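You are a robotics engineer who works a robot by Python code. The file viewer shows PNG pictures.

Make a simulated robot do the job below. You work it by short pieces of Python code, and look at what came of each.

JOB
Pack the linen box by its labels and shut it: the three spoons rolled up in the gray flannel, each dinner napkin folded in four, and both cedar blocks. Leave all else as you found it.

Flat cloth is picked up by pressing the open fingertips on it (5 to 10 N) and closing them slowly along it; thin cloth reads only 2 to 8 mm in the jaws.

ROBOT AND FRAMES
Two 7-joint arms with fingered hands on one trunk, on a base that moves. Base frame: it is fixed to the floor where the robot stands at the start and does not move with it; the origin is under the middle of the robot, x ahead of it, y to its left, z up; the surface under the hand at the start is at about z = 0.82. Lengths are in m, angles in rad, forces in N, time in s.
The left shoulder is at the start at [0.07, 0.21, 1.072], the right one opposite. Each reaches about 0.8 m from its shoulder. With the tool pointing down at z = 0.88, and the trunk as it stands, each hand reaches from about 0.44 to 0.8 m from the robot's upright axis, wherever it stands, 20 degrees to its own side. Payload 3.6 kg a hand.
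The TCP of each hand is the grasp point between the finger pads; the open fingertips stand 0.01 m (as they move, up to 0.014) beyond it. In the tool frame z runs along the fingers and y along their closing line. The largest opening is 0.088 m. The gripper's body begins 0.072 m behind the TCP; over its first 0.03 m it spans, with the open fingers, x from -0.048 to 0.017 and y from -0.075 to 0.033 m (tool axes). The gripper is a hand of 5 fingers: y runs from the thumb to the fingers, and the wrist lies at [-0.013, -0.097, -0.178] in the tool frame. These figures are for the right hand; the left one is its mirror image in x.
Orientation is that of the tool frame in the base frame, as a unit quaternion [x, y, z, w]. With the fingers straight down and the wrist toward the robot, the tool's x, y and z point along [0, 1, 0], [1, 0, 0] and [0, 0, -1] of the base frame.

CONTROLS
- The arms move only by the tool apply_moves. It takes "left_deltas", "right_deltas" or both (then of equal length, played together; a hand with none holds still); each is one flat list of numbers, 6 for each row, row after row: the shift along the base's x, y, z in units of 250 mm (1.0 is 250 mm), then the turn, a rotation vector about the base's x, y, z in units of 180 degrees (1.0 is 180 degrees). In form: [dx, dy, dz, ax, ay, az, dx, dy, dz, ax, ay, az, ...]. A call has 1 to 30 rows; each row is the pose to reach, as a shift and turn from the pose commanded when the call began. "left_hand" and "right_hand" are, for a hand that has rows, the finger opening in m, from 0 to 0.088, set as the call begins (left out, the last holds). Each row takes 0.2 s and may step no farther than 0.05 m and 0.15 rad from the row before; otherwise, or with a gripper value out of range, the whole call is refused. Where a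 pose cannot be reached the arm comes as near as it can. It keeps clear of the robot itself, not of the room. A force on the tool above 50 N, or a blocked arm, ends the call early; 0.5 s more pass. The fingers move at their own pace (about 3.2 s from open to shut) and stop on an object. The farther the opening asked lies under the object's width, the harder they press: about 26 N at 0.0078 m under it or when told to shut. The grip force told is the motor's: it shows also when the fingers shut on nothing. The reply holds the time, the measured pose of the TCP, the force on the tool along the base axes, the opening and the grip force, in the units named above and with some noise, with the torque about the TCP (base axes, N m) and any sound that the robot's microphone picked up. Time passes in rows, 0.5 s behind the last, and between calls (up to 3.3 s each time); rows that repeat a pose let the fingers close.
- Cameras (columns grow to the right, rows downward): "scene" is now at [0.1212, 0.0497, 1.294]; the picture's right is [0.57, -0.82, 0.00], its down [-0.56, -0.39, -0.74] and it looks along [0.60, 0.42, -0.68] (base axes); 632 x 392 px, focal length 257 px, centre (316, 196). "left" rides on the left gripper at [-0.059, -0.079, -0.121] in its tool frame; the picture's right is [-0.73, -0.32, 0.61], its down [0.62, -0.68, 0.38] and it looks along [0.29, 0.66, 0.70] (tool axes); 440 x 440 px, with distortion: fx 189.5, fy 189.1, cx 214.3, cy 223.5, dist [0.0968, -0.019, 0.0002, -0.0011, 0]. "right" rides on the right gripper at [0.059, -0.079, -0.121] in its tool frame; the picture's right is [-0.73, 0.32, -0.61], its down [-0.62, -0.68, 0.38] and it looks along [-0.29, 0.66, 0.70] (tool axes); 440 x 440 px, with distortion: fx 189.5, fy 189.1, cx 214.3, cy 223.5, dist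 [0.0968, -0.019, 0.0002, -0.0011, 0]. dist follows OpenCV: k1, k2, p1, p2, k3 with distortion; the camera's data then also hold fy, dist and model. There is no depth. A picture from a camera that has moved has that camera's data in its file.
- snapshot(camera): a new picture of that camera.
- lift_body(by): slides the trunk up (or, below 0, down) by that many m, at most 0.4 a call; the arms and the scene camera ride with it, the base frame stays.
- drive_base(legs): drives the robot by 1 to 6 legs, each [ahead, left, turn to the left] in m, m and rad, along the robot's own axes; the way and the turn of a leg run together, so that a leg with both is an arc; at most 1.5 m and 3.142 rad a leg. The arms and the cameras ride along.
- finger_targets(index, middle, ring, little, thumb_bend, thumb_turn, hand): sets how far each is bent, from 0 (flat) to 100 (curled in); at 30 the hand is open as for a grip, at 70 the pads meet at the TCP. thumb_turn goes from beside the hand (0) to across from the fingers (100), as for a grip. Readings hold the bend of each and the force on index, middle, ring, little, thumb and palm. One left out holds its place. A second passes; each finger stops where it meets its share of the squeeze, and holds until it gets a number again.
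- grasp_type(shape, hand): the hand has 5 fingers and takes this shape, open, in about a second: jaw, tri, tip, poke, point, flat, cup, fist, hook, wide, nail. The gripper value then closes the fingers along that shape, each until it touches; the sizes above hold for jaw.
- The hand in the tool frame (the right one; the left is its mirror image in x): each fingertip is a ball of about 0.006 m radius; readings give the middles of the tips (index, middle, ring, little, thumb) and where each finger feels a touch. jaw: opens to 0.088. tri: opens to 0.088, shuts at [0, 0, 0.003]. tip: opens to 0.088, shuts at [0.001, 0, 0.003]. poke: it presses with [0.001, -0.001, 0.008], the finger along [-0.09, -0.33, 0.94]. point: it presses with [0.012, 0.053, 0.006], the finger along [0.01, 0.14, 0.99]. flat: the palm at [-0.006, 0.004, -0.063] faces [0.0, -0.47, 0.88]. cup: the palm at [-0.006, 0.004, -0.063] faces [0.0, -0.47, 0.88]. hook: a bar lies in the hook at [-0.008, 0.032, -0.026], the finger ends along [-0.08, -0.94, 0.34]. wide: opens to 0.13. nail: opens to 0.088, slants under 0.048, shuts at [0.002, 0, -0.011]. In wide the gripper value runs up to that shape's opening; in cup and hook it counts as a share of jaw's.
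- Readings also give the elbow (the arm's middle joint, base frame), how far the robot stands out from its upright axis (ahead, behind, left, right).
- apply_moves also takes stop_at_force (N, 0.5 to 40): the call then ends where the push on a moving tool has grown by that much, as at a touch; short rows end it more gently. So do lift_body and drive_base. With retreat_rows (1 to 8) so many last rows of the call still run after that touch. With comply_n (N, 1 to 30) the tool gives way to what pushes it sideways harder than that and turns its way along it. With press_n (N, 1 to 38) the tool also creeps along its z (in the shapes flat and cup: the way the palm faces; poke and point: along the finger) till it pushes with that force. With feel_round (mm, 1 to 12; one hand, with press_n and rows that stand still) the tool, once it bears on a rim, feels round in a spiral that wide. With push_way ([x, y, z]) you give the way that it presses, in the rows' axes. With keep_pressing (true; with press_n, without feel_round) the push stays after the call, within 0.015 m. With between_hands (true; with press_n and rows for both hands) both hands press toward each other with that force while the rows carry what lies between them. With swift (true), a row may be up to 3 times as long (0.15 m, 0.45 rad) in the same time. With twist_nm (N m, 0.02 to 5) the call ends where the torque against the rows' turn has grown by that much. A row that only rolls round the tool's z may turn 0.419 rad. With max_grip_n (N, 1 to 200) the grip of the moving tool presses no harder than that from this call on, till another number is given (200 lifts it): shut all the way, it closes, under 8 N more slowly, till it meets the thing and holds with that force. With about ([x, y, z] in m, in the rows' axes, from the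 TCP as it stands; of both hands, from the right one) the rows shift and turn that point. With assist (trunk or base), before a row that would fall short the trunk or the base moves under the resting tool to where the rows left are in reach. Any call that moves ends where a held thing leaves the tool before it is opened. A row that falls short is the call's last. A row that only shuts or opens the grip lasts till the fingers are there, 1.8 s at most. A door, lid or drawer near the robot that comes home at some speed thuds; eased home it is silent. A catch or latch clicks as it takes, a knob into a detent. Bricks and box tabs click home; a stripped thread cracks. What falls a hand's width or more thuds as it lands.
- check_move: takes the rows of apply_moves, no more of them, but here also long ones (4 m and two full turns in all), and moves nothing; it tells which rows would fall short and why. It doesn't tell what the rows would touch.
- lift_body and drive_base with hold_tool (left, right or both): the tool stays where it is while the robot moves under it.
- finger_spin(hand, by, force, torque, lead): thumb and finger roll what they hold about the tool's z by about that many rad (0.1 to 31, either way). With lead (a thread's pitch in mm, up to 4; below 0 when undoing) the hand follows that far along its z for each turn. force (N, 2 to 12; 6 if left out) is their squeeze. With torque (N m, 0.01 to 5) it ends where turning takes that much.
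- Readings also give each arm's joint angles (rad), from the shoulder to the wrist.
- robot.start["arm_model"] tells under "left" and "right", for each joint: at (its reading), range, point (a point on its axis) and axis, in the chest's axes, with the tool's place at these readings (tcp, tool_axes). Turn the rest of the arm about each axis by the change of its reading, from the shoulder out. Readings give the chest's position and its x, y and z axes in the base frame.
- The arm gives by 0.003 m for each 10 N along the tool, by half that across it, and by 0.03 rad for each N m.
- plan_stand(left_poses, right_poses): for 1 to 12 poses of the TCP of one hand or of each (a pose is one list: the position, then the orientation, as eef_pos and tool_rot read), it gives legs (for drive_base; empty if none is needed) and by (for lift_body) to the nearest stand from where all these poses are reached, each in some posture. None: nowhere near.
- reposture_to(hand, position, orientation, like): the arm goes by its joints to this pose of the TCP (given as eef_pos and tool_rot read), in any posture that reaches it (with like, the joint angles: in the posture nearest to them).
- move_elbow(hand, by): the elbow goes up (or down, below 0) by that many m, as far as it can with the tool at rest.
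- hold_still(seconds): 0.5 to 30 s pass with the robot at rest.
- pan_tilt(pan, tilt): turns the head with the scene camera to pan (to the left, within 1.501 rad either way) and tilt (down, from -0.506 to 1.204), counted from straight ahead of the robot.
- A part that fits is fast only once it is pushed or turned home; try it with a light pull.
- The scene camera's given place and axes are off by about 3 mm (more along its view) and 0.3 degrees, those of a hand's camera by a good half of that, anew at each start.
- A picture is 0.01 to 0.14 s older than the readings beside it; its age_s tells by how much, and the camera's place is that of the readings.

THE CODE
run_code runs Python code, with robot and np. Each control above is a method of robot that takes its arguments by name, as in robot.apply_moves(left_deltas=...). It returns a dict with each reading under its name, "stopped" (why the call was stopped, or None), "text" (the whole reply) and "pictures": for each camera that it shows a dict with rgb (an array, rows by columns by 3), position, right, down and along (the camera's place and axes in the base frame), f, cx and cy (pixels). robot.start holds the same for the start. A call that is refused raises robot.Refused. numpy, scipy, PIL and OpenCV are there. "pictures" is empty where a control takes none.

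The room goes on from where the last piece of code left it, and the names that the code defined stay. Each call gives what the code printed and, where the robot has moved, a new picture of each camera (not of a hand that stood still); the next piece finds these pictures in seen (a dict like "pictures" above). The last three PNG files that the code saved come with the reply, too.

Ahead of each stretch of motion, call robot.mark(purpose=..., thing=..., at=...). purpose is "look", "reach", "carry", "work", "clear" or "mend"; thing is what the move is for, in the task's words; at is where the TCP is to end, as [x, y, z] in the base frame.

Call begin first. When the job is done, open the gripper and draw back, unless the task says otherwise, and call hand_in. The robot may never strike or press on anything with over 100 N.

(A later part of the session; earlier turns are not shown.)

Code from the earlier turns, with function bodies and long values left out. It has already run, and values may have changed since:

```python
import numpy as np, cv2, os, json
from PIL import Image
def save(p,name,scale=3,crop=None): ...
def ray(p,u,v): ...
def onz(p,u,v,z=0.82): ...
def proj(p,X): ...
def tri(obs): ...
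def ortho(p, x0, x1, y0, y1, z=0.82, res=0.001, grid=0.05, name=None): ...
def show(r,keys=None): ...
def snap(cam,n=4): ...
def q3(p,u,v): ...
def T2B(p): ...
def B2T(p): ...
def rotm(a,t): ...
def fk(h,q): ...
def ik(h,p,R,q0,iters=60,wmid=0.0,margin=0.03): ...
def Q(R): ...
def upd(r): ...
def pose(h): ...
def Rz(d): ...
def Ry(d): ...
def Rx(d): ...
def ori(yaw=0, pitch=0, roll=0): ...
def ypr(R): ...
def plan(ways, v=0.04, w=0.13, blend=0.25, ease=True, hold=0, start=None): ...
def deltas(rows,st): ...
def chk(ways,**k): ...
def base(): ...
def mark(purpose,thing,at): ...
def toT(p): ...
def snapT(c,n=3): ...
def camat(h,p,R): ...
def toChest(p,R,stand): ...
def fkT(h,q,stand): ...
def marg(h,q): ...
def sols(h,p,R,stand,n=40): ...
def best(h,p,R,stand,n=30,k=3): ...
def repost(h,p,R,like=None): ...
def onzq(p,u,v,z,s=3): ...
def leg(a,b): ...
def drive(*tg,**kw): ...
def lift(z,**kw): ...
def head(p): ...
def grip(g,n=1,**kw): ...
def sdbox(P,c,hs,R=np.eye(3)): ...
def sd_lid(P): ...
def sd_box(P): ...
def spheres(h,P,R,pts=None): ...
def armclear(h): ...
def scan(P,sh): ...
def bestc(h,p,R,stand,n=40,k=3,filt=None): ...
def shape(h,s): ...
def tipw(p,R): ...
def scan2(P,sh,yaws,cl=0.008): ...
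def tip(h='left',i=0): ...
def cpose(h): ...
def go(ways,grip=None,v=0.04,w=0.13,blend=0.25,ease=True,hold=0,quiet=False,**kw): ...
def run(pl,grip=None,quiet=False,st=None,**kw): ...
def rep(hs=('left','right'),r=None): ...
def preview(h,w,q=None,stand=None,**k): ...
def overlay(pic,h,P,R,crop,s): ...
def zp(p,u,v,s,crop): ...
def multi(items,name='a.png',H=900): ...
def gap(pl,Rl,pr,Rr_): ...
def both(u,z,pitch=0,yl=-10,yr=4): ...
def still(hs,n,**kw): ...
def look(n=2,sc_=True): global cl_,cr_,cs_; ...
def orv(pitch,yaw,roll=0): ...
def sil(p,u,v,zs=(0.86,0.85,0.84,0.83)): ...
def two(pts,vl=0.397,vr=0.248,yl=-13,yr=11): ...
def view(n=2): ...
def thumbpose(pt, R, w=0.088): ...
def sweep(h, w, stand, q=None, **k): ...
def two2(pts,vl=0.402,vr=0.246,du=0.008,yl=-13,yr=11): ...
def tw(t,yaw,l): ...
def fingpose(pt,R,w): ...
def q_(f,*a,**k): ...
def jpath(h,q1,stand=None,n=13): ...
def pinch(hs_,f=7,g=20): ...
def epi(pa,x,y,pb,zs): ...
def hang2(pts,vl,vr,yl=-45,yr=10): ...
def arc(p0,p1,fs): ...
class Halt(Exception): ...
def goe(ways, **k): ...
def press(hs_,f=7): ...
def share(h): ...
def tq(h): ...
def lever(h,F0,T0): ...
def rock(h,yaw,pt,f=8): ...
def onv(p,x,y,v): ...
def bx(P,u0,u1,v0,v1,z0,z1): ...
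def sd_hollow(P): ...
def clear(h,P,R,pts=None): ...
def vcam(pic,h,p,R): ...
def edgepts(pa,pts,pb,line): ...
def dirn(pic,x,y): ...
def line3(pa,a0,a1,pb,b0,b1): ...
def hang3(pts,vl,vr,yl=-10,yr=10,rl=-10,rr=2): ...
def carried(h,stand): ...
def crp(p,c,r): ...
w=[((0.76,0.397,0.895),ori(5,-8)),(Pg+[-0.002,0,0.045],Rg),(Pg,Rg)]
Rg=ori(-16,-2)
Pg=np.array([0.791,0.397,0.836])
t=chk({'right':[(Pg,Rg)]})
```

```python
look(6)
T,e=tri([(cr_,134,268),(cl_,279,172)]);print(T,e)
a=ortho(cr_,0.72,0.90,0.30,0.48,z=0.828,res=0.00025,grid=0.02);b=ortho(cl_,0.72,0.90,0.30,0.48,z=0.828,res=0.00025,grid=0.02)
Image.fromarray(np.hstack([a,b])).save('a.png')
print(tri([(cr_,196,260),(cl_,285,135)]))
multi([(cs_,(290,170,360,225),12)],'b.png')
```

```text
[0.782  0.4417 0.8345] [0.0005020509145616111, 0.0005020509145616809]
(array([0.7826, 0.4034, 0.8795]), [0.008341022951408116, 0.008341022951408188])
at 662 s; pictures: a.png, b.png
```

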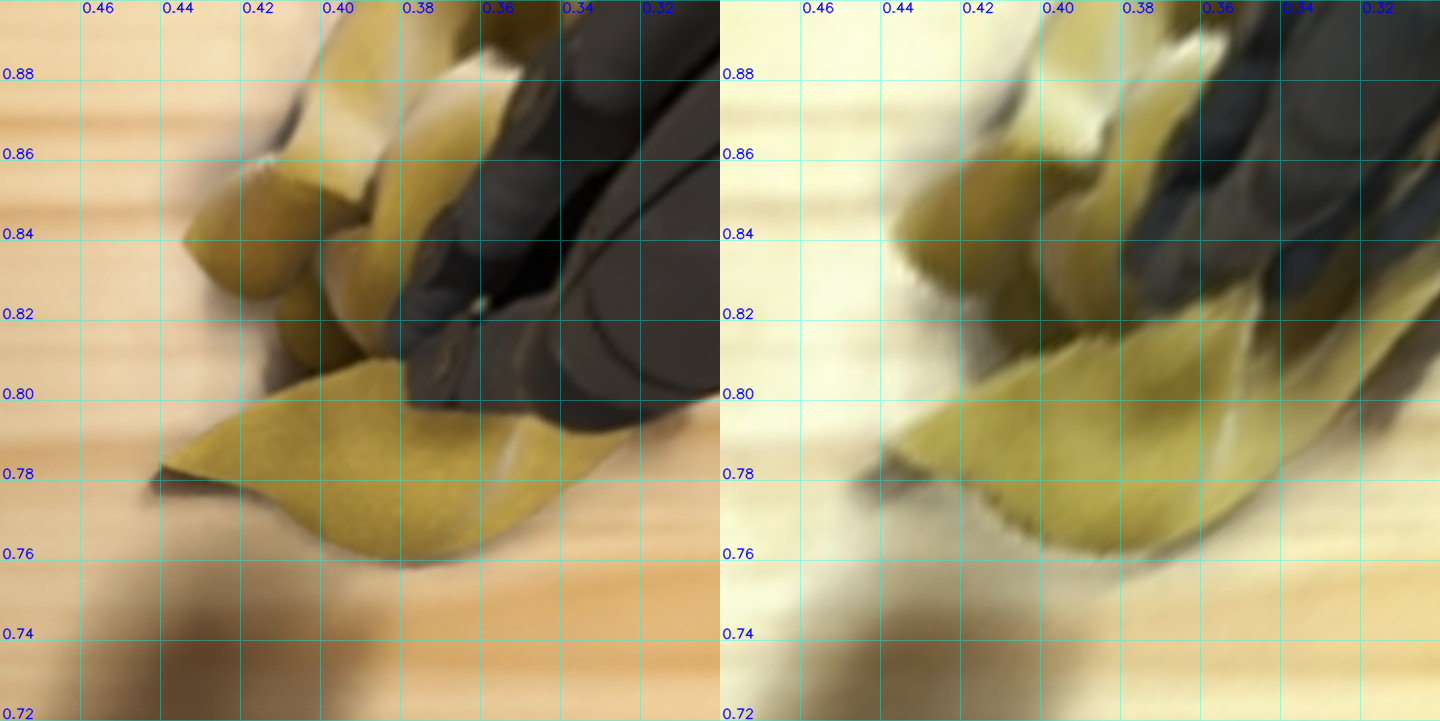

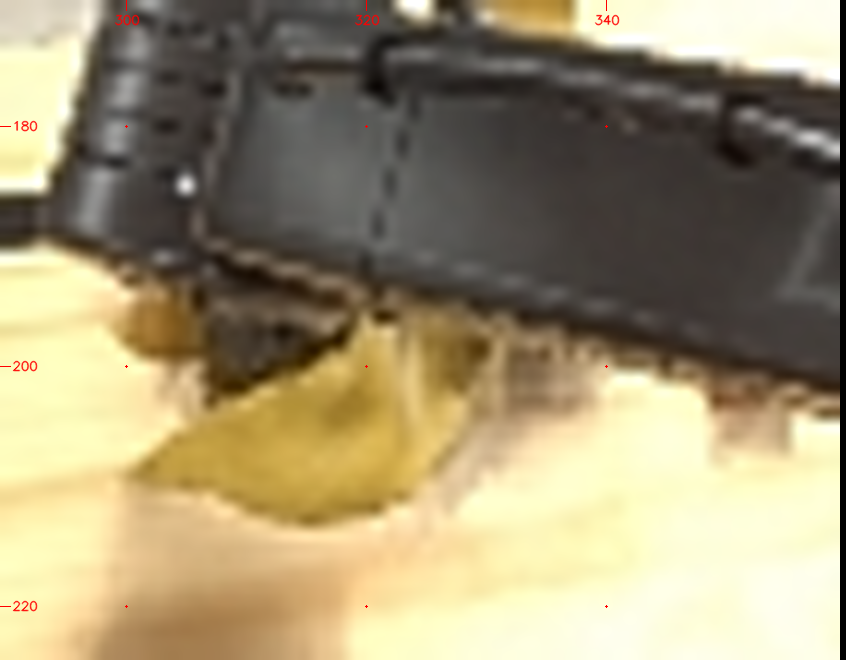

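```python
multi([(cl_,(265,110,325,180),12),(cr_,(125,240,245,325),8)],'a.png')
print(tri([(cs_,300.5,209),(cr_,134,268),(cl_,279,172)]))
e1=edgepts(cl_,[(279.5,163),(282,152),(284.5,140),(286,133)],cs_,[(300.5,209),(306,204),(312,201),(318,198),(320,195.5)])
e2=edgepts(cl_,[(286,165),(294,160),(303,154),(309,144)],cs_,[(300.5,209),(307,211),(315,213),(323,211),(329,204)])
```

```text
(array([0.7853, 0.4386, 0.8291]), [0.002323003861268443, 0.002064984537728882, 0.0014016673776978243])
   (279.5, 163) [0.794 0.423 0.834] 0.0
   (282, 152) [0.791 0.408 0.85 ] 0.0
   (284.5, 140) [0.802 0.382 0.85 ] 0.0
   (286, 133) [0.802 0.372 0.857] 0.0
   (286, 165) [0.77  0.431 0.844] 0.0
   (294, 160) [0.767 0.413 0.835] 0.0
   (303, 154) [0.765 0.391 0.824] 0.0
   (309, 144) [0.758 0.377 0.835] 0.0
at 662 s; pictures: a.png
```

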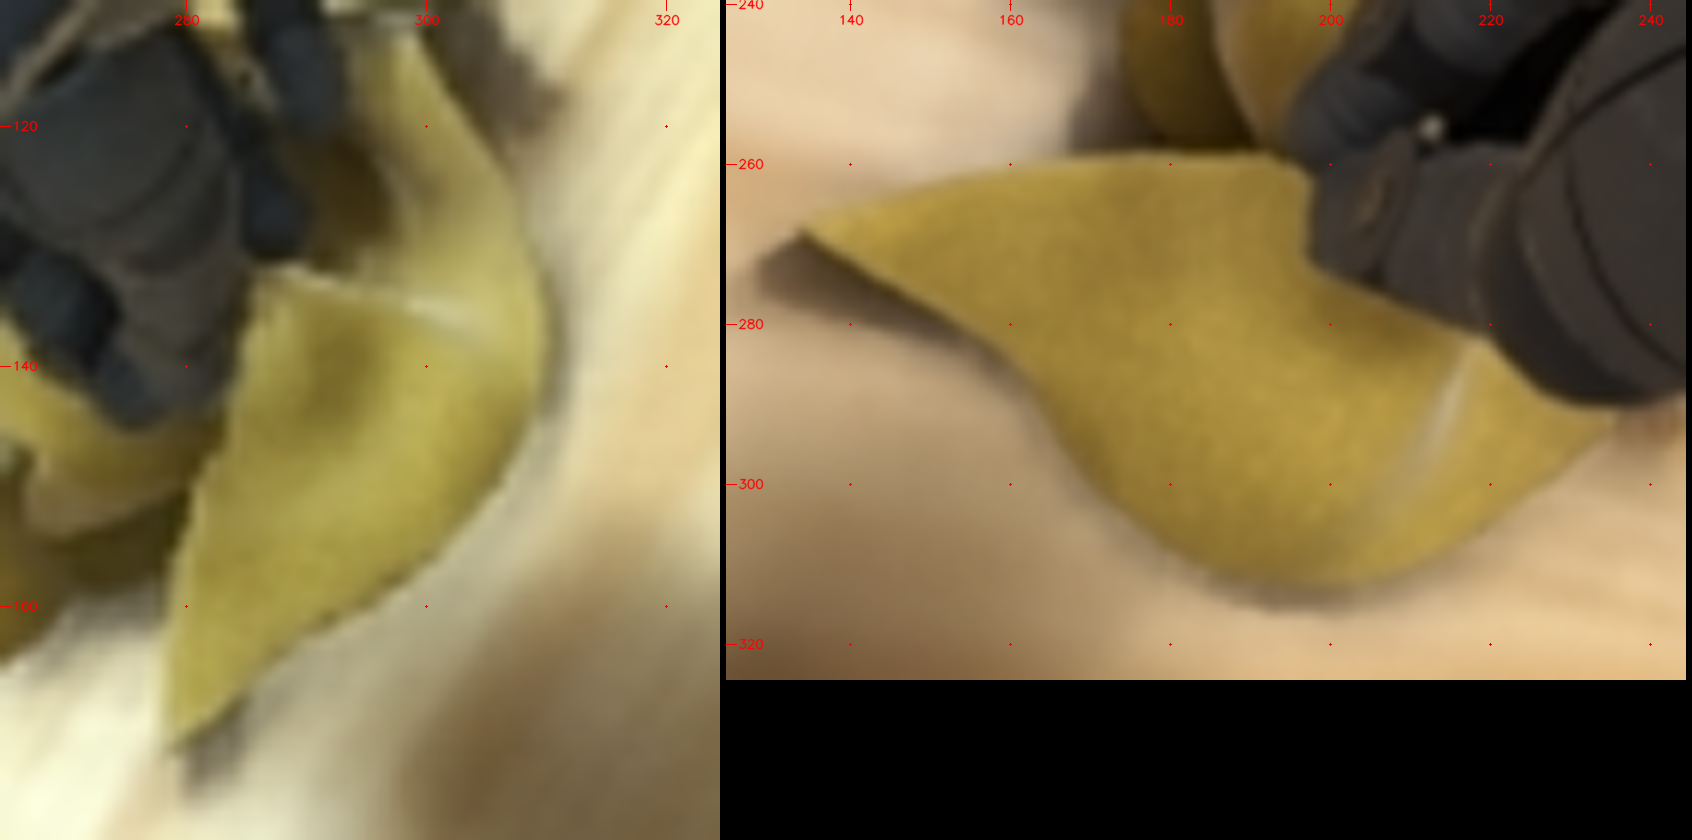

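```python
Rg=ori(10,-1.5);Pg=np.array([0.787,0.421,0.832])
w=[(Pg+[0,-0.004,0.036],Rg),(Pg,Rg)]
t=chk({'right':w})
if 'every row' in t:
    mark('mend','yellow dinner napkin',Pg)
    r=goe({'right':w},grip={'right':0.032},v=[0.006,0.009],w=0.08)
    look(3);multi([(cr_,(130,190,270,330),6),(cl_,(250,120,320,190),12)],'b.png')
```

```text
every row is in reach
right fingertips at the last pose, as now bent (base frame): [[0.735, 0.514, 0.829], [0.738, 0.5, 0.829], [0.742, 0.486, 0.831], [0.748, 0.474, 0.842], [0.731, 0.506, 0.83]]
t 664.4 stopped None 
right [0.7875 0.4217 0.8313] ypr [ 9.8 -1.7  0.1] F [0.6 0.  0.6] w 0.0322 gf 0.1 ff [0.1, 0.0, 0.1, 0.0, 0.0, 0.0] q [1.11, 0.14, -1.7, 0.64, 0.92, -0.52, 0.78] el [0.45 0.28 1.14]
at 664 s; pictures: scene, right, b.png
```

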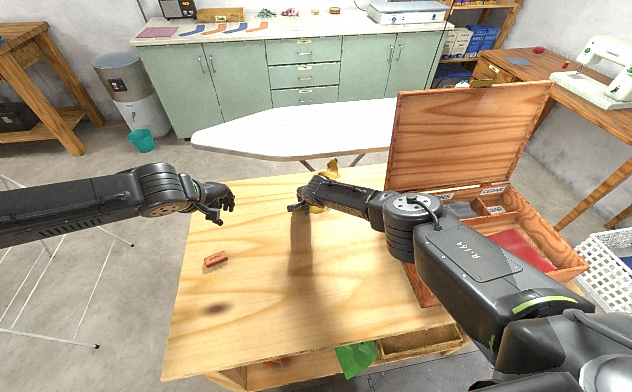

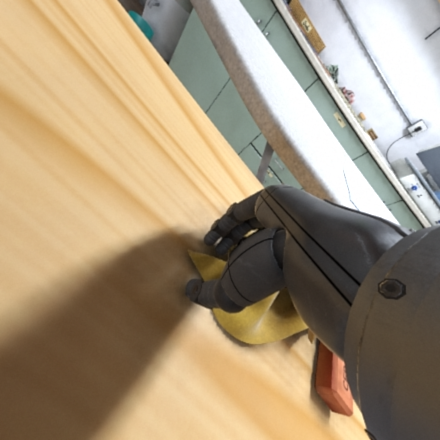

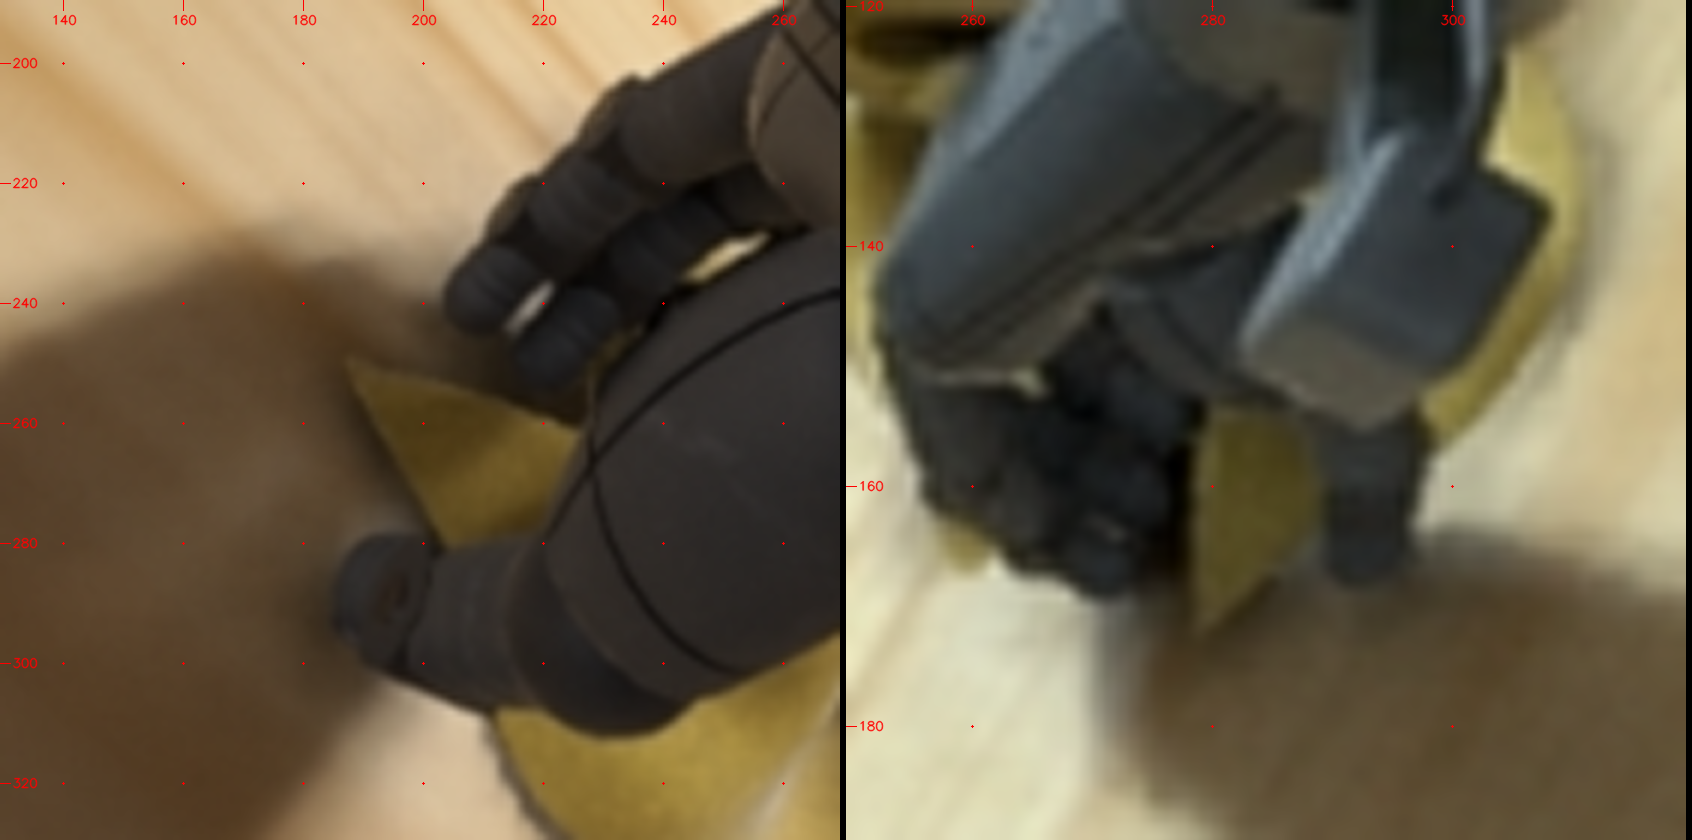

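```python
r=goe({'right':[(Pg+[0.0005,-0.004,-0.0015],Rg)]},v=0.004)
mark('work','yellow dinner napkin',Pg)
r=pinch('right',f=4,g=12)
look(2);multi([(cr_,(130,190,270,330),6),(cl_,(250,120,320,190),12)],'b.png')
mark('carry','yellow dinner napkin',(0.62,0.50,1.245))
r=go({'right':[((0.787,0.418,0.88),Rg)]},v=0.012)
look(3);multi([(cr_,(130,190,290,350),5.5),(cl_,(240,100,330,190),10)],'a.png')
```

```text
t 665.3 stopped None 
right [0.7871 0.4173 0.8307] ypr [10.3 -1.5  0.1] F [0.4 0.7 0.7] w 0.0322 gf 0.1 ff [0.0, 0.0, 0.0, 0.1, 0.1, 0.0] q [1.11, 0.15, -1.69, 0.65, 0.93, -0.51, 0.76] el [0.45 0.27 1.14]
t 666.5 stopped None 
right [0.7874 0.417  0.8304] ypr [10.4 -1.5  0.1] F [-0.2  1.   3.7] w 0.0324 gf 0.1 ff [0.0, 0.1, 0.1, 0.1, 3.1, 0.0] q [1.11, 0.14, -1.69, 0.63, 0.94, -0.51, 0.74] el [0.45 0.27 1.14]
t 669.3 stopped None 
right [0.7872 0.4169 0.8317] ypr [10.3 -1.7  0.1] F [ 0.3 -0.1  4.5] w 0.0 gf 12.1 ff [0.1, 0.0, 0.0, 0.0, 0.0, 0.0] q [1.11, 0.15, -1.69, 0.65, 0.93, -0.52, 0.75] el [0.45 0.27 1.14]
t 671.2 stopped None 
right [0.7878 0.4179 0.8792] ypr [ 9.8 -1.5  0.1] F [ 0.5  0.1 -0.1] w 0.0 gf 12.1 ff [0.1, 0.0, 0.1, 0.0, 0.0, 0.0] q [1.19, 0.26, -1.67, 0.89, 0.86, -0.66, 0.86] el [0.46 0.24 1.16]
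at 671 s; pictures: scene, right, b.png, a.png
```

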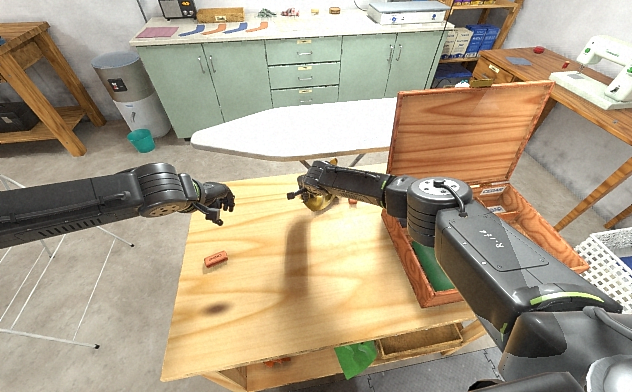

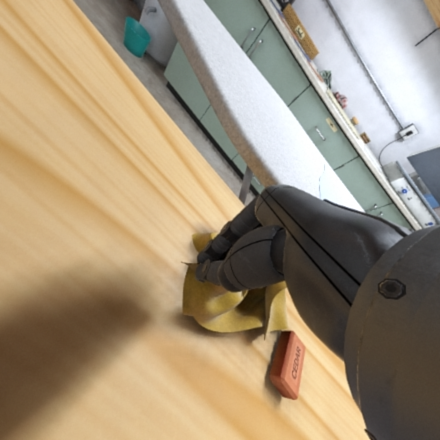

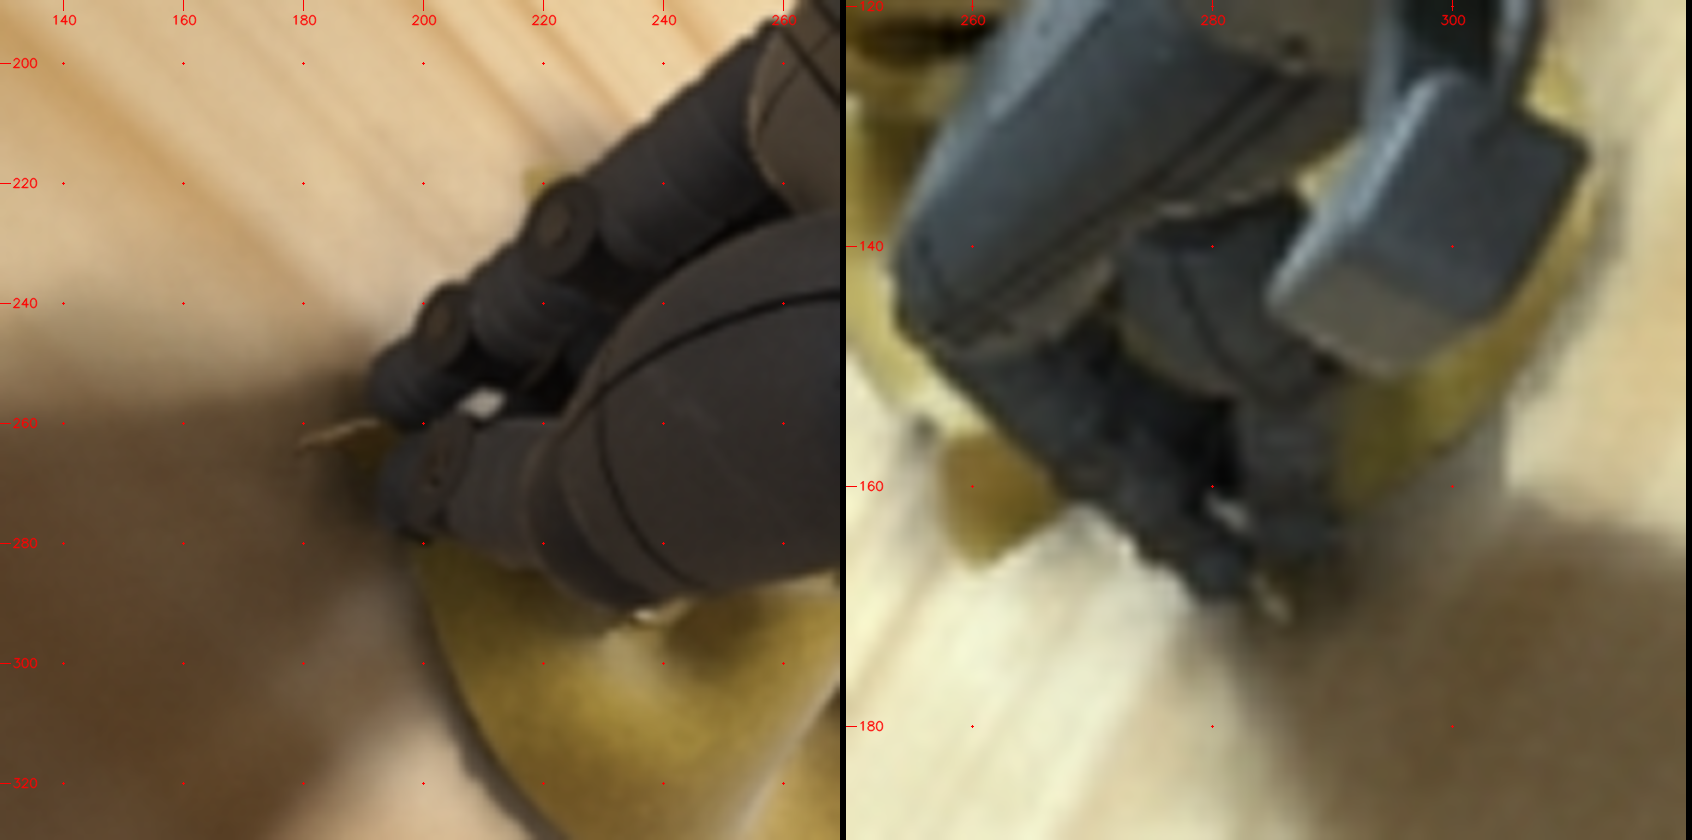

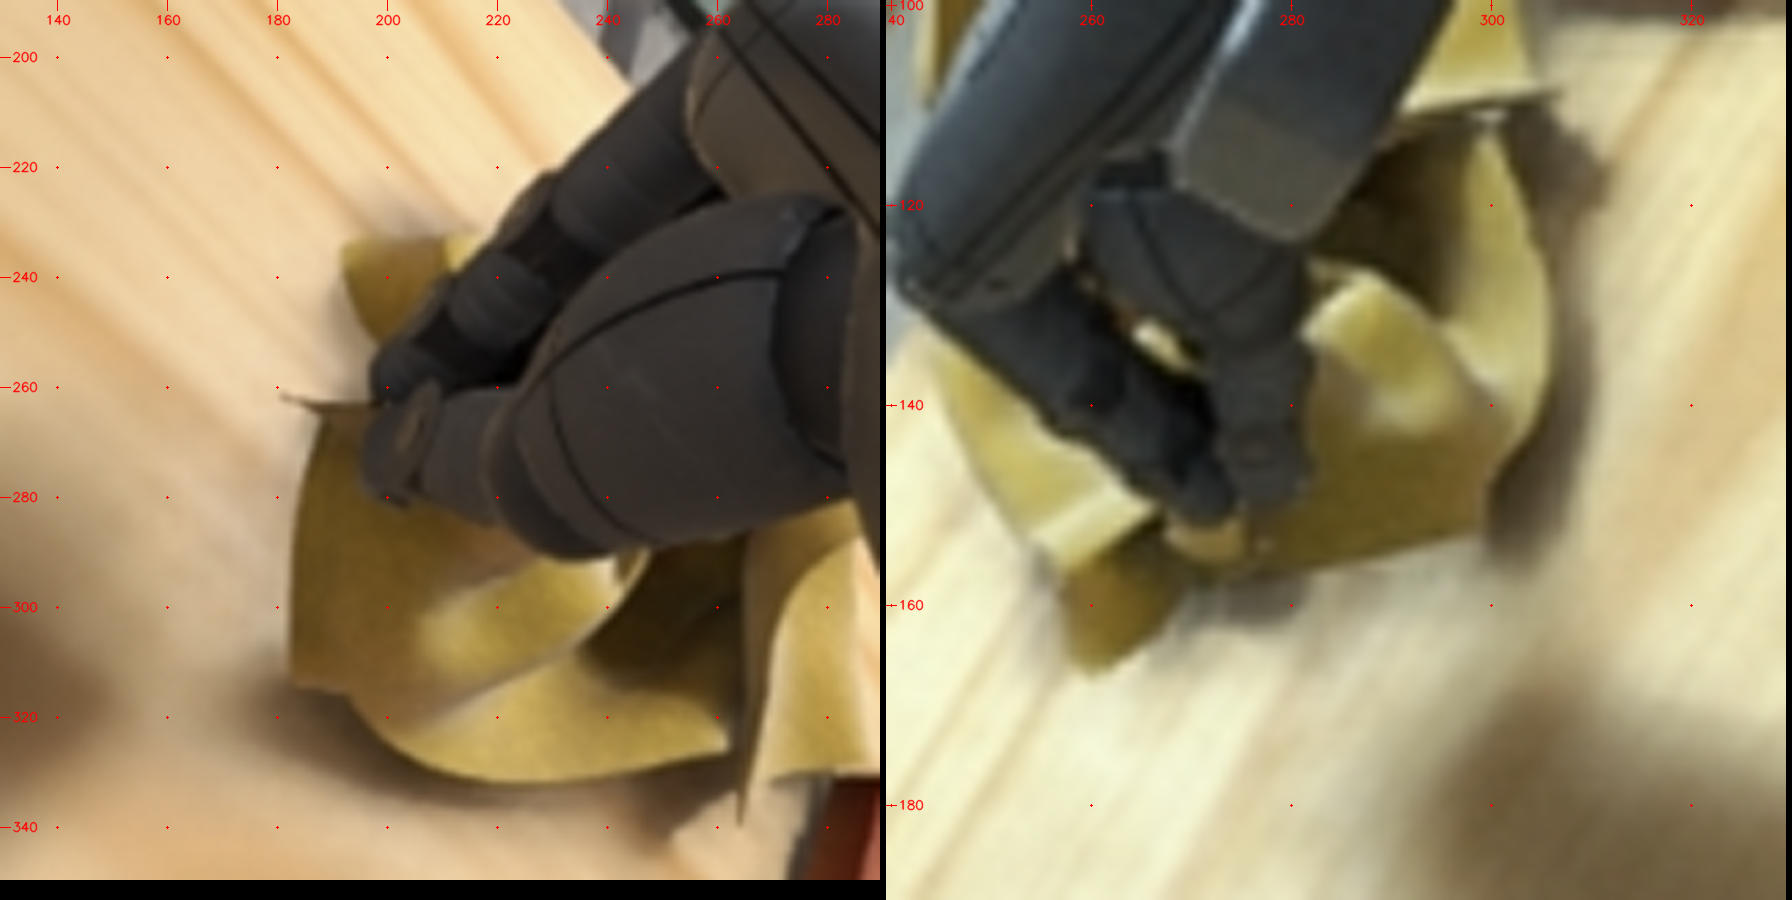

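```python
wr=[((0.785,0.43,0.95),ori(12,0)),((0.76,0.44,1.07),ori(18,0)),((0.70,0.43,1.18),ori(25,0,5)),((0.62,0.41,1.245),ori(30,0,10))]
wl=[((0.62,0.63,1.02),ori(-15,0,-15)),((0.60,0.64,1.02),ori(-5,0,-32)),((0.58,0.64,1.02),ori(4,0,-48)),((0.57,0.63,1.02),ori(10,0,-62))]
W={'left':wl,'right':wr}
t=chk(W);preview('right',wr)
if 'every row' in t:
    r=go(W,grip={'left':0.04},v=0.028)
    r=upd(robot.hold_still(seconds=1.0))
    look(1)
    multi([(cs_,(220,60,400,300),4),(cl_,(200,100,440,400),3.2)],'a.png')
```

```text
every row is in reach
left fingertips at the last pose, as now bent (base frame): [[0.515, 0.69, 1.023], [0.513, 0.697, 1.01], [0.511, 0.704, 0.999], [0.509, 0.72, 0.994], [0.475, 0.681, 1.019]]
right fingertips at the last pose, as now bent (base frame): [[0.568, 0.482, 1.243], [0.575, 0.472, 1.239], [0.581, 0.458, 1.24], [0.591, 0.448, 1.249], [0.563, 0.472, 1.242]]
[(0.175, 0), (0.182, 20), (0.188, 20), (0.195, 20), (0.203, 19), (0.211, 20), (0.216, 6), (0.222, 6), (0.229, 8), (0.235, 11), (0.246, 11), (0.254, 11)] [ 1.73  0.78 -1.34  1.84  1.55 -1.25  0.65]
t 675.9 stopped None 
left [0.5688 0.6279 1.0201] ypr [ 10.   -0.2 -61.8] F [1.  0.3 0.5] w 0.0397 gf 0.0 ff [0.1, 0.1, 0.1, 0.0, 0.0, 0.1] q [0.56, 1.19, -1.11, 2.16, 0.07, -0.29, 2.26] el [0.26 0.98 1.17]
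right [0.62   0.4103 1.2451] ypr [30.   0.2 10.1] F [ 0.7  0.3 -0.1] w 0.0 gf 11.7 ff [0.0, 0.0, 0.0, 0.0, 0.0, 0.0] q [1.8, 0.81, -1.43, 1.87, 1.58, -1.2, 0.66] el [0.41 0.08 1.34]
at 677 s; pictures: scene, right, left, a.png
```

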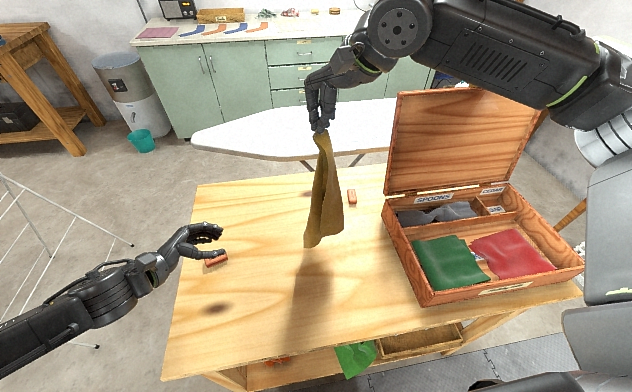

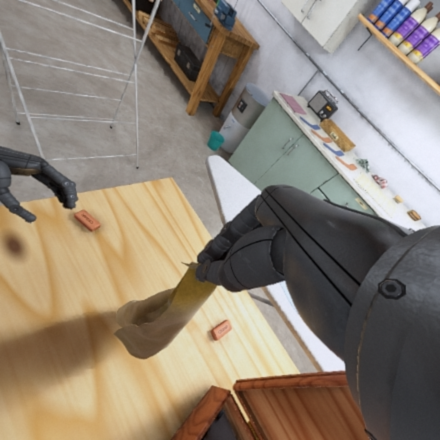

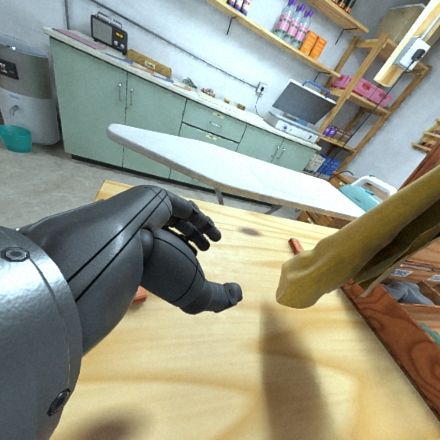

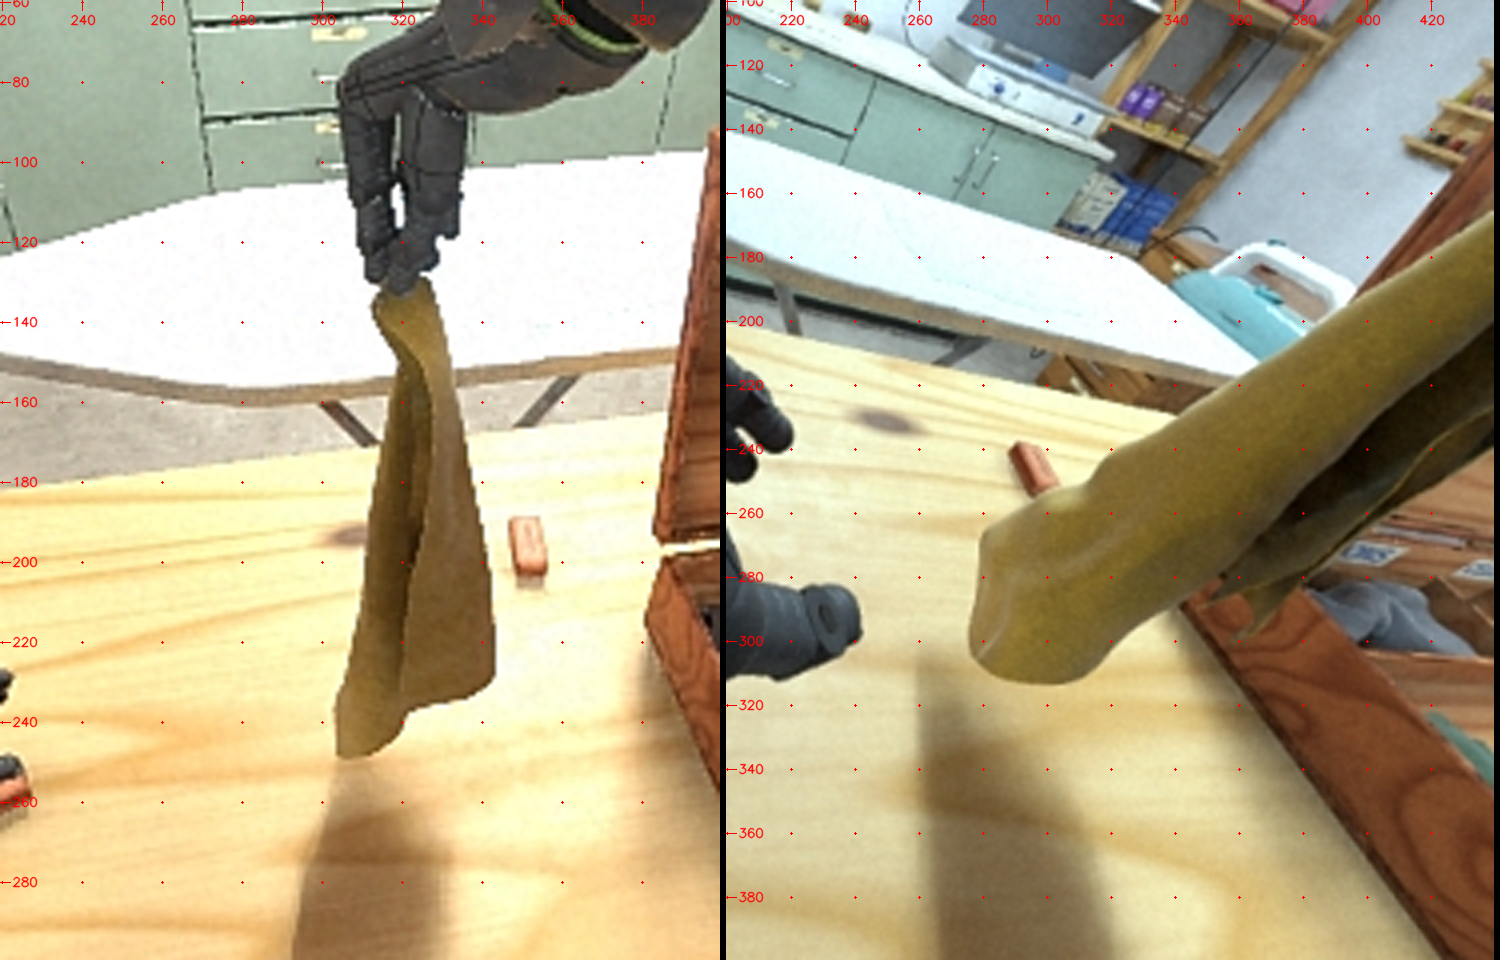

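```python
look(1)
multi([(cs_,(285,115,365,260),6.5),(cl_,(260,150,440,330),5),(cr_,(100,245,230,370),5)],'a.png')
```

```text
at 681 s; pictures: none, as the robot has not moved
```

View /workdir/runs/start0/a.png

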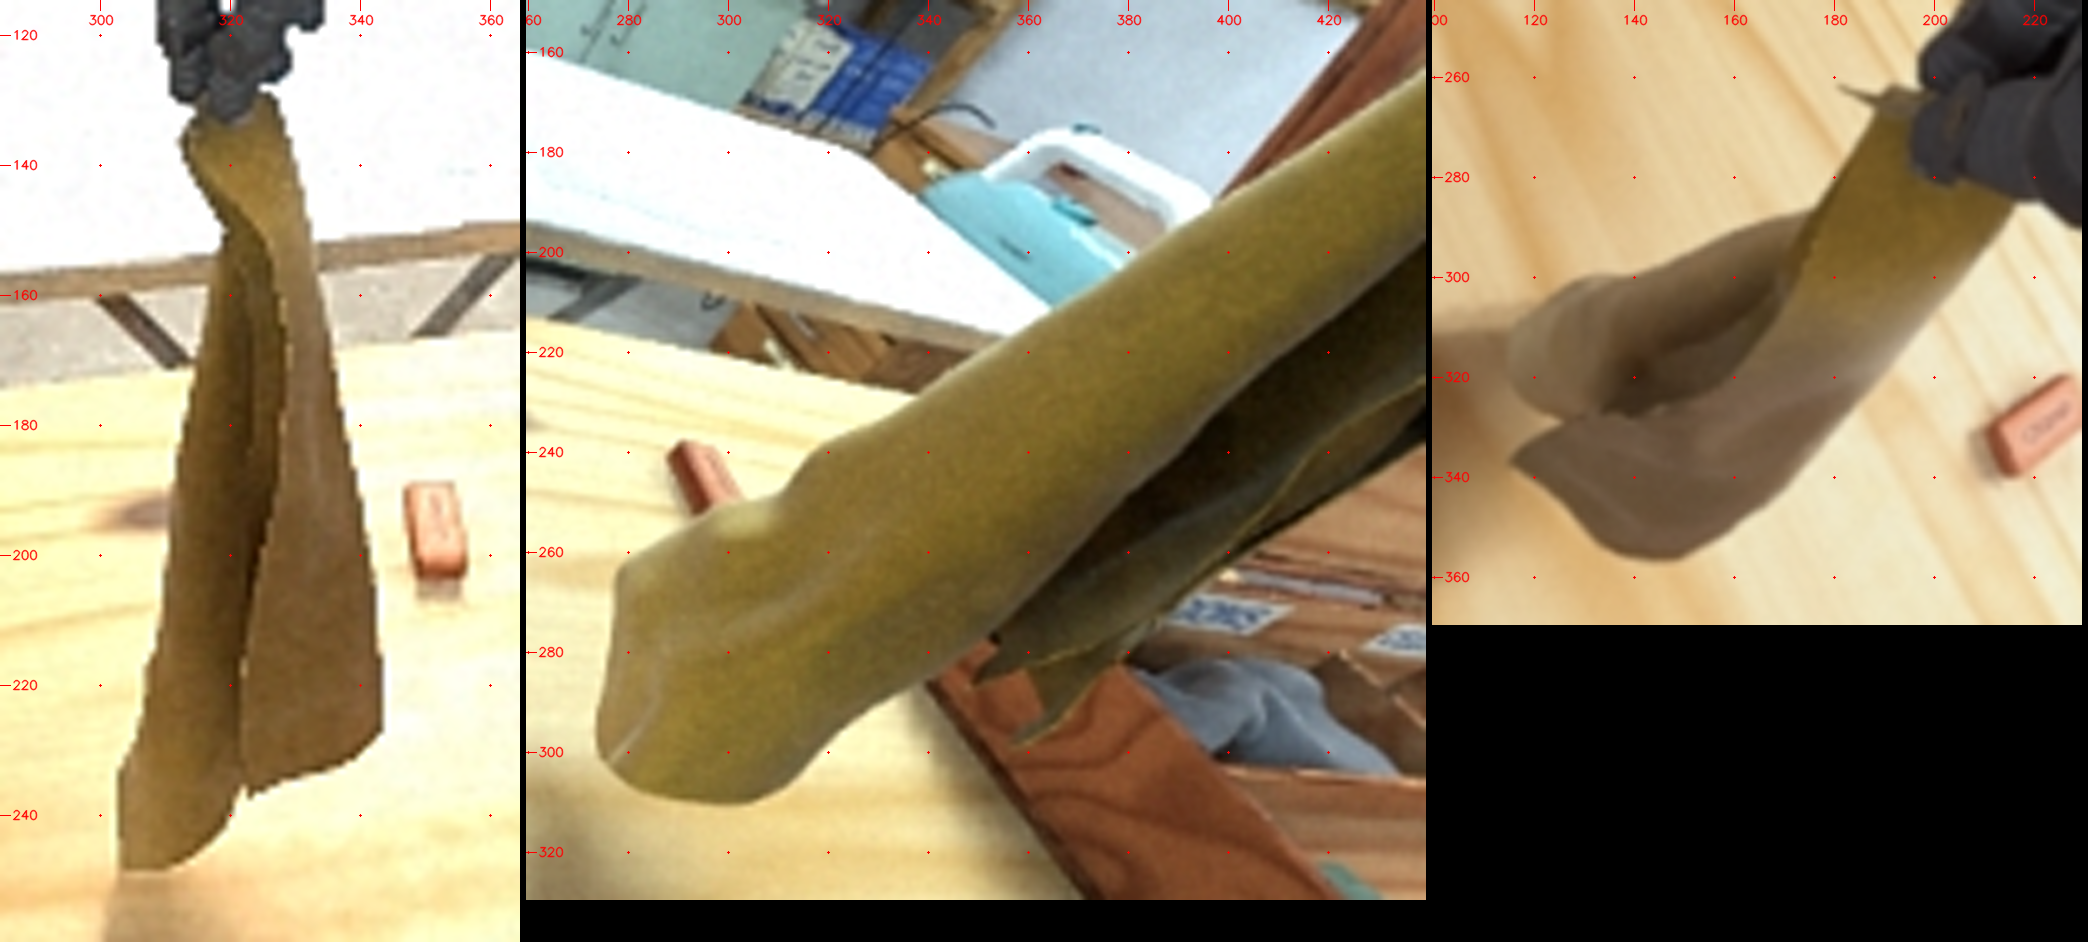

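```python
B,e=tri([(cs_,323,237),(cl_,356,298),(cr_,116,337)]);print(B,e,np.linalg.norm(B-pose('right')[0]))
print('up');eu=edgepts(cl_,[(368,290),(380,278),(400,255),(420,237),(438,225)],cs_,[(323,237),(322,225),(323.5,210),(327,190),(329,170),(325,152),(313,139)])
print('bottom');eb=edgepts(cr_,[(126,346),(135,354),(148,356),(162,348)],cs_,[(323,237),(330,234.5),(338,231.5),(343.5,227)])
epi(cl_,349,286,[cs_,cr_],[0.99,0.98,0.97,0.96,0.95])
print('low',tri([(cs_,303,248),(cl_,274,298)]),tri([(cs_,303,234),(cl_,278,264)]),tri([(cs_,314,246),(cl_,304,309)]))
```

```text
[0.577  0.4017 0.9642] [0.0019911826504841073, 0.0008222362921755757, 0.0016713648665507785] 0.2842965940470827
up
   (368, 290) [0.575 0.405 0.986] 0.0
   (380, 278) [0.579 0.406 1.007] 0.0
   (400, 255) [0.589 0.403 1.04 ] 0.1
   (420, 237) [0.594 0.399 1.066] 0.1
   (438, 225) [0.595 0.397 1.084] 0.1
bottom
   (126, 346) [0.584 0.379 0.965] 0.0
   (135, 354) [0.59  0.36  0.964] 0.0
   (148, 356) [0.607 0.342 0.95 ] 0.7
   (162, 348) [0.645 0.327 0.896] 0.8
 z 0.99 [0.576 0.443 0.99 ] [array([306.7, 234.3]), array([105.3, 311.2])]
 z 0.98 [0.583 0.425 0.98 ] [array([313.8, 233.1]), array([114.3, 319.2])]
 z 0.97 [0.59  0.407 0.97 ] [array([320.5, 231.9]), array([122.8, 326.8])]
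 z 0.96 [0.597 0.39  0.96 ] [array([326.9, 230.8]), array([130.8, 334. ])]
 z 0.95 [0.604 0.372 0.95 ] [array([333.1, 229.8]), array([138.4, 341. ])]
low (array([0.6201, 0.4506, 0.8657]), [0.004049160232240729, 0.00404916023224082]) (array([0.6521, 0.4482, 0.9049]), [0.014152424344168931, 0.01415242434416887]) (array([0.5958, 0.4227, 0.8944]), [0.002837034147141251, 0.002837034147141229])
at 681 s; pictures: none, as the robot has not moved
```

```python
def idx_tcp(h,pt,R,w):
    return np.array(pt)-R@np.array([-0.005 if h=='left' else 0.005,w/2+0.006,0.003])
for y,ro in [(38,-72),(30,-72),(25,-66)]:
    Rl=ori(y,0,ro)
    w=[(idx_tcp('left',q,Rl,0.034),Rl) for q in [(0.555,0.45,0.984),(0.583,0.415,0.982),(0.589,0.388,0.982)]]
    print((y,ro),[x[0].round(3) for x in w],sweep('left',[pose('left')]+w,base()),'gap %.3f'%gap(*w[-1],*pose('right')))
```

```text
(38, -72) [array([0.534, 0.439, 0.98 ]), array([0.562, 0.404, 0.978]), array([0.568, 0.377, 0.978])] (np.float64(0.0001), np.float64(0.3), np.float64(0.196), array([ 0.2 ,  0.09, -1.06,  1.79, -0.85, -0.98,  2.47])) gap 0.202
(30, -72) [array([0.533, 0.442, 0.98 ]), array([0.561, 0.407, 0.978]), array([0.567, 0.38 , 0.978])] (np.float64(0.0001), np.float64(0.31), np.float64(0.201), array([ 0.24,  0.18, -1.06,  1.84, -0.71, -0.85,  2.4 ])) gap 0.201
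(25, -66) [array([0.532, 0.445, 0.981]), array([0.56 , 0.41 , 0.979]), array([0.566, 0.383, 0.979])] (np.float64(0.0001), np.float64(0.3), np.float64(0.205), array([ 0.37,  0.26, -1.13,  1.89, -0.49, -0.93,  2.3 ])) gap 0.187
at 681 s; pictures: none, as the robot has not moved
```

```python
Rl=ori(36,0,-74)
w=[(idx_tcp('left',(0.555,0.50,0.995),Rl,0.036),ori(28,0,-70)),(idx_tcp('left',(0.572,0.432,0.984),Rl,0.036),Rl)]
t=chk({'left':w})
if 'every row' in t:
    mark('reach','yellow dinner napkin',(0.568,0.378,0.978))
    r=goe({'left':w},grip={'left':0.036},v=[0.035,0.018])
    look(1)
    multi([(cs_,(275,195,355,275),8),(cl_,(170,170,320,320),4.5),(cr_,(60,280,180,380),5.5)],'a.png')
    print(tip('left',0),tip('left',1),tip('left',4))
```

```text
every row is in reach
left fingertips at the last pose, as now bent (base frame): [[0.522, 0.496, 0.984], [0.519, 0.499, 0.97], [0.515, 0.503, 0.957], [0.507, 0.515, 0.948], [0.481, 0.462, 0.979]]
t 684.3 stopped None 
left [0.5508 0.4224 0.9797] ypr [ 35.9   0.1 -73.8] F [ 1.2  0.3 -0.8] w 0.0372 gf 0.2 ff [0.1, 0.0, 0.0, 0.0, 0.1, 0.0] q [0.16, 0.28, -1.08, 1.95, -0.85, -0.94, 2.54] el [0.24 0.77 0.98]
[0.5726 0.4329 0.9832] [0.5709 0.4356 0.9693] [0.5316 0.4058 0.9796]
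at 685 s; pictures: scene, left, a.png
```

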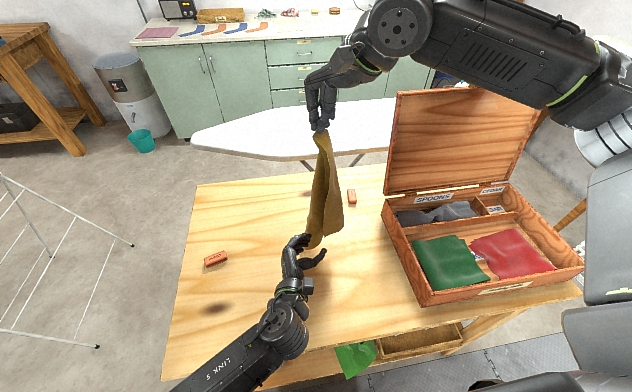

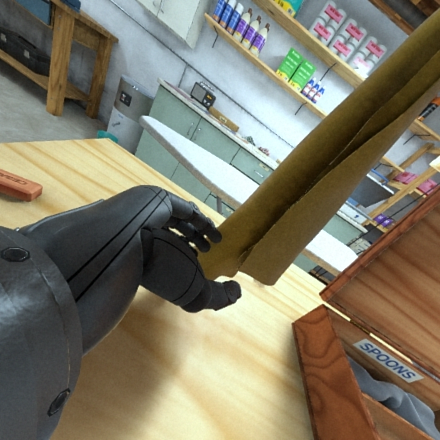

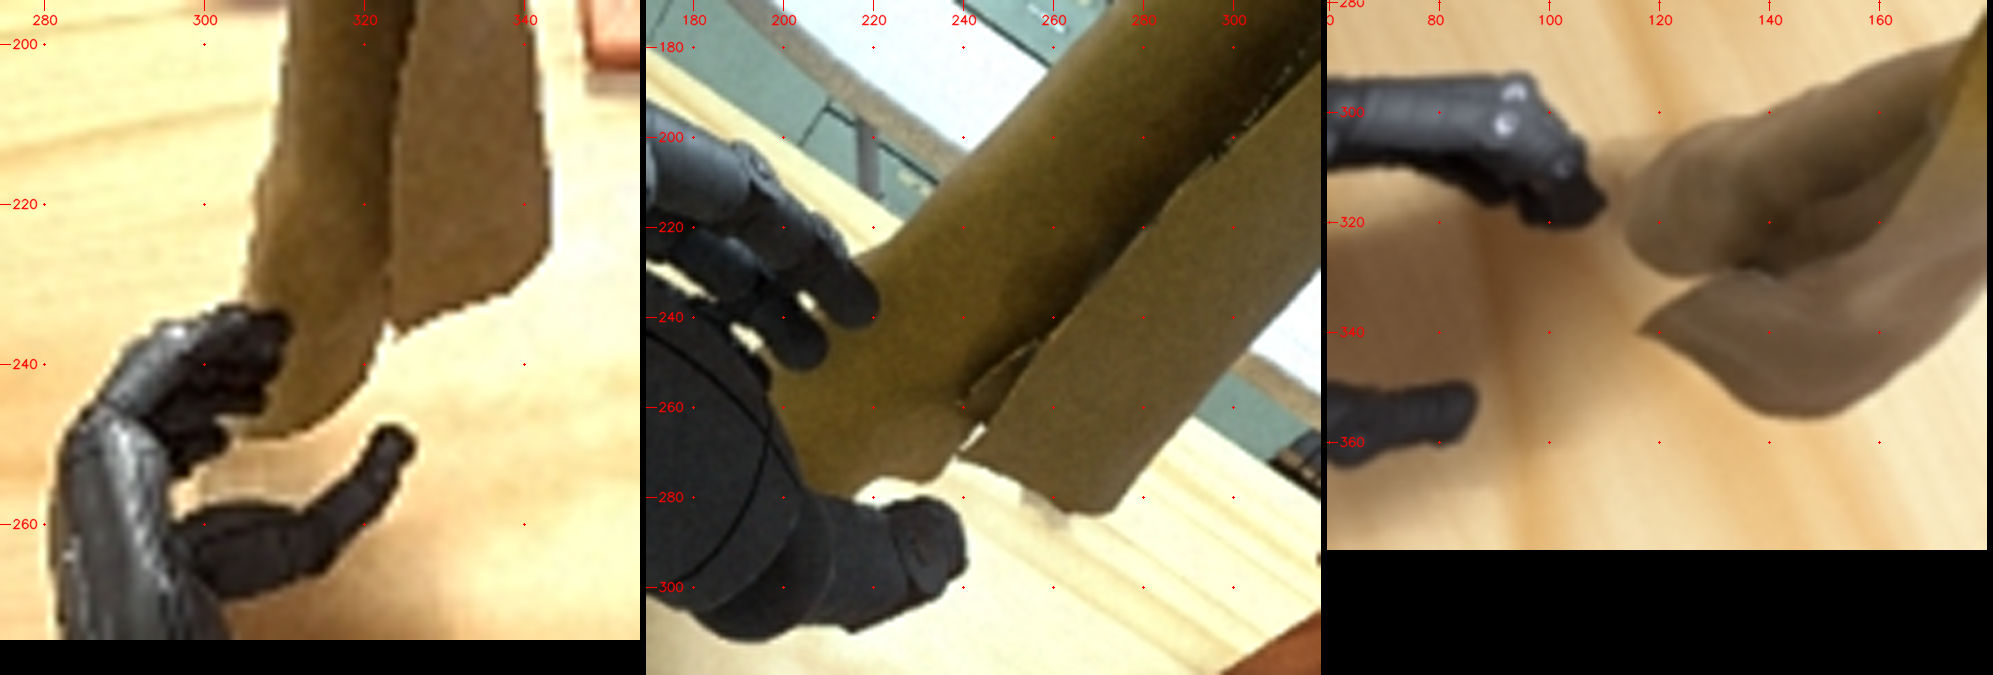

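```python
clp=vcam(cl_,'left',(0.5688,0.6279,1.0201),ori(10,-0.2,-61.8))
print('B',tri([(cl_,239,272),(clp,356,298),(cs_,323.5,237),(cr_,116,339)]))
print('D',tri([(cl_,238,259),(clp,349,286)]))
print('D edge',tri([(cl_,252,245),(clp,360,274)]))
P=np.array([[0.592,0.405,0.98],[0.59,0.39,0.98],[0.60,0.41,0.98]]);print(proj(cl_,P),proj(cr_,P))
```

```text
B (array([0.5767, 0.3971, 0.9622]), [0.004135535205759471, 0.0010892970302411357, 0.004354630138135166, 0.001106674508544151])
D (array([0.5941, 0.3959, 0.9627]), [0.0014834336087237573, 0.0014834336087235572])
D edge (array([0.5995, 0.3931, 0.9841]), [0.0024147974774573803, 0.002414797477457389])
[[241.5661 243.7197]
 [253.7146 253.0116]
 [238.1679 237.0046]] [[125.4606 325.9945]
 [128.2512 335.3819]
 [129.025  319.9134]]
at 685 s; pictures: none, as the robot has not moved
```

```python
w=[(idx_tcp('left',q,Rl,0.037),Rl) for q in [(0.586,0.416,0.982),(0.590,0.399,0.981),(0.591,0.384,0.981)]]
r=goe({'left':w},v=0.007)
look(1)
multi([(cs_,(285,195,365,275),8),(cl_,(170,170,320,320),4.5),(cr_,(70,280,190,390),5.5)],'a.png')
print(tip('left',0),tip('left',1),tip('left',4))
```

```text
t 687.2 stopped None 
left [0.5685 0.373  0.9768] ypr [ 35.8  -0.1 -74.4] F [ 1.2  0.7 -0.7] w 0.0372 gf 0.0 ff [0.0, 0.0, 0.0, 0.0, 0.1, 0.1] q [0.22, 0.13, -1.1, 1.78, -0.89, -0.93, 2.56] el [0.25 0.72 0.98]
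[0.5903 0.3836 0.9804] [0.5887 0.3862 0.9664] [0.5494 0.3565 0.9767]
at 688 s; pictures: scene, left, a.png
```

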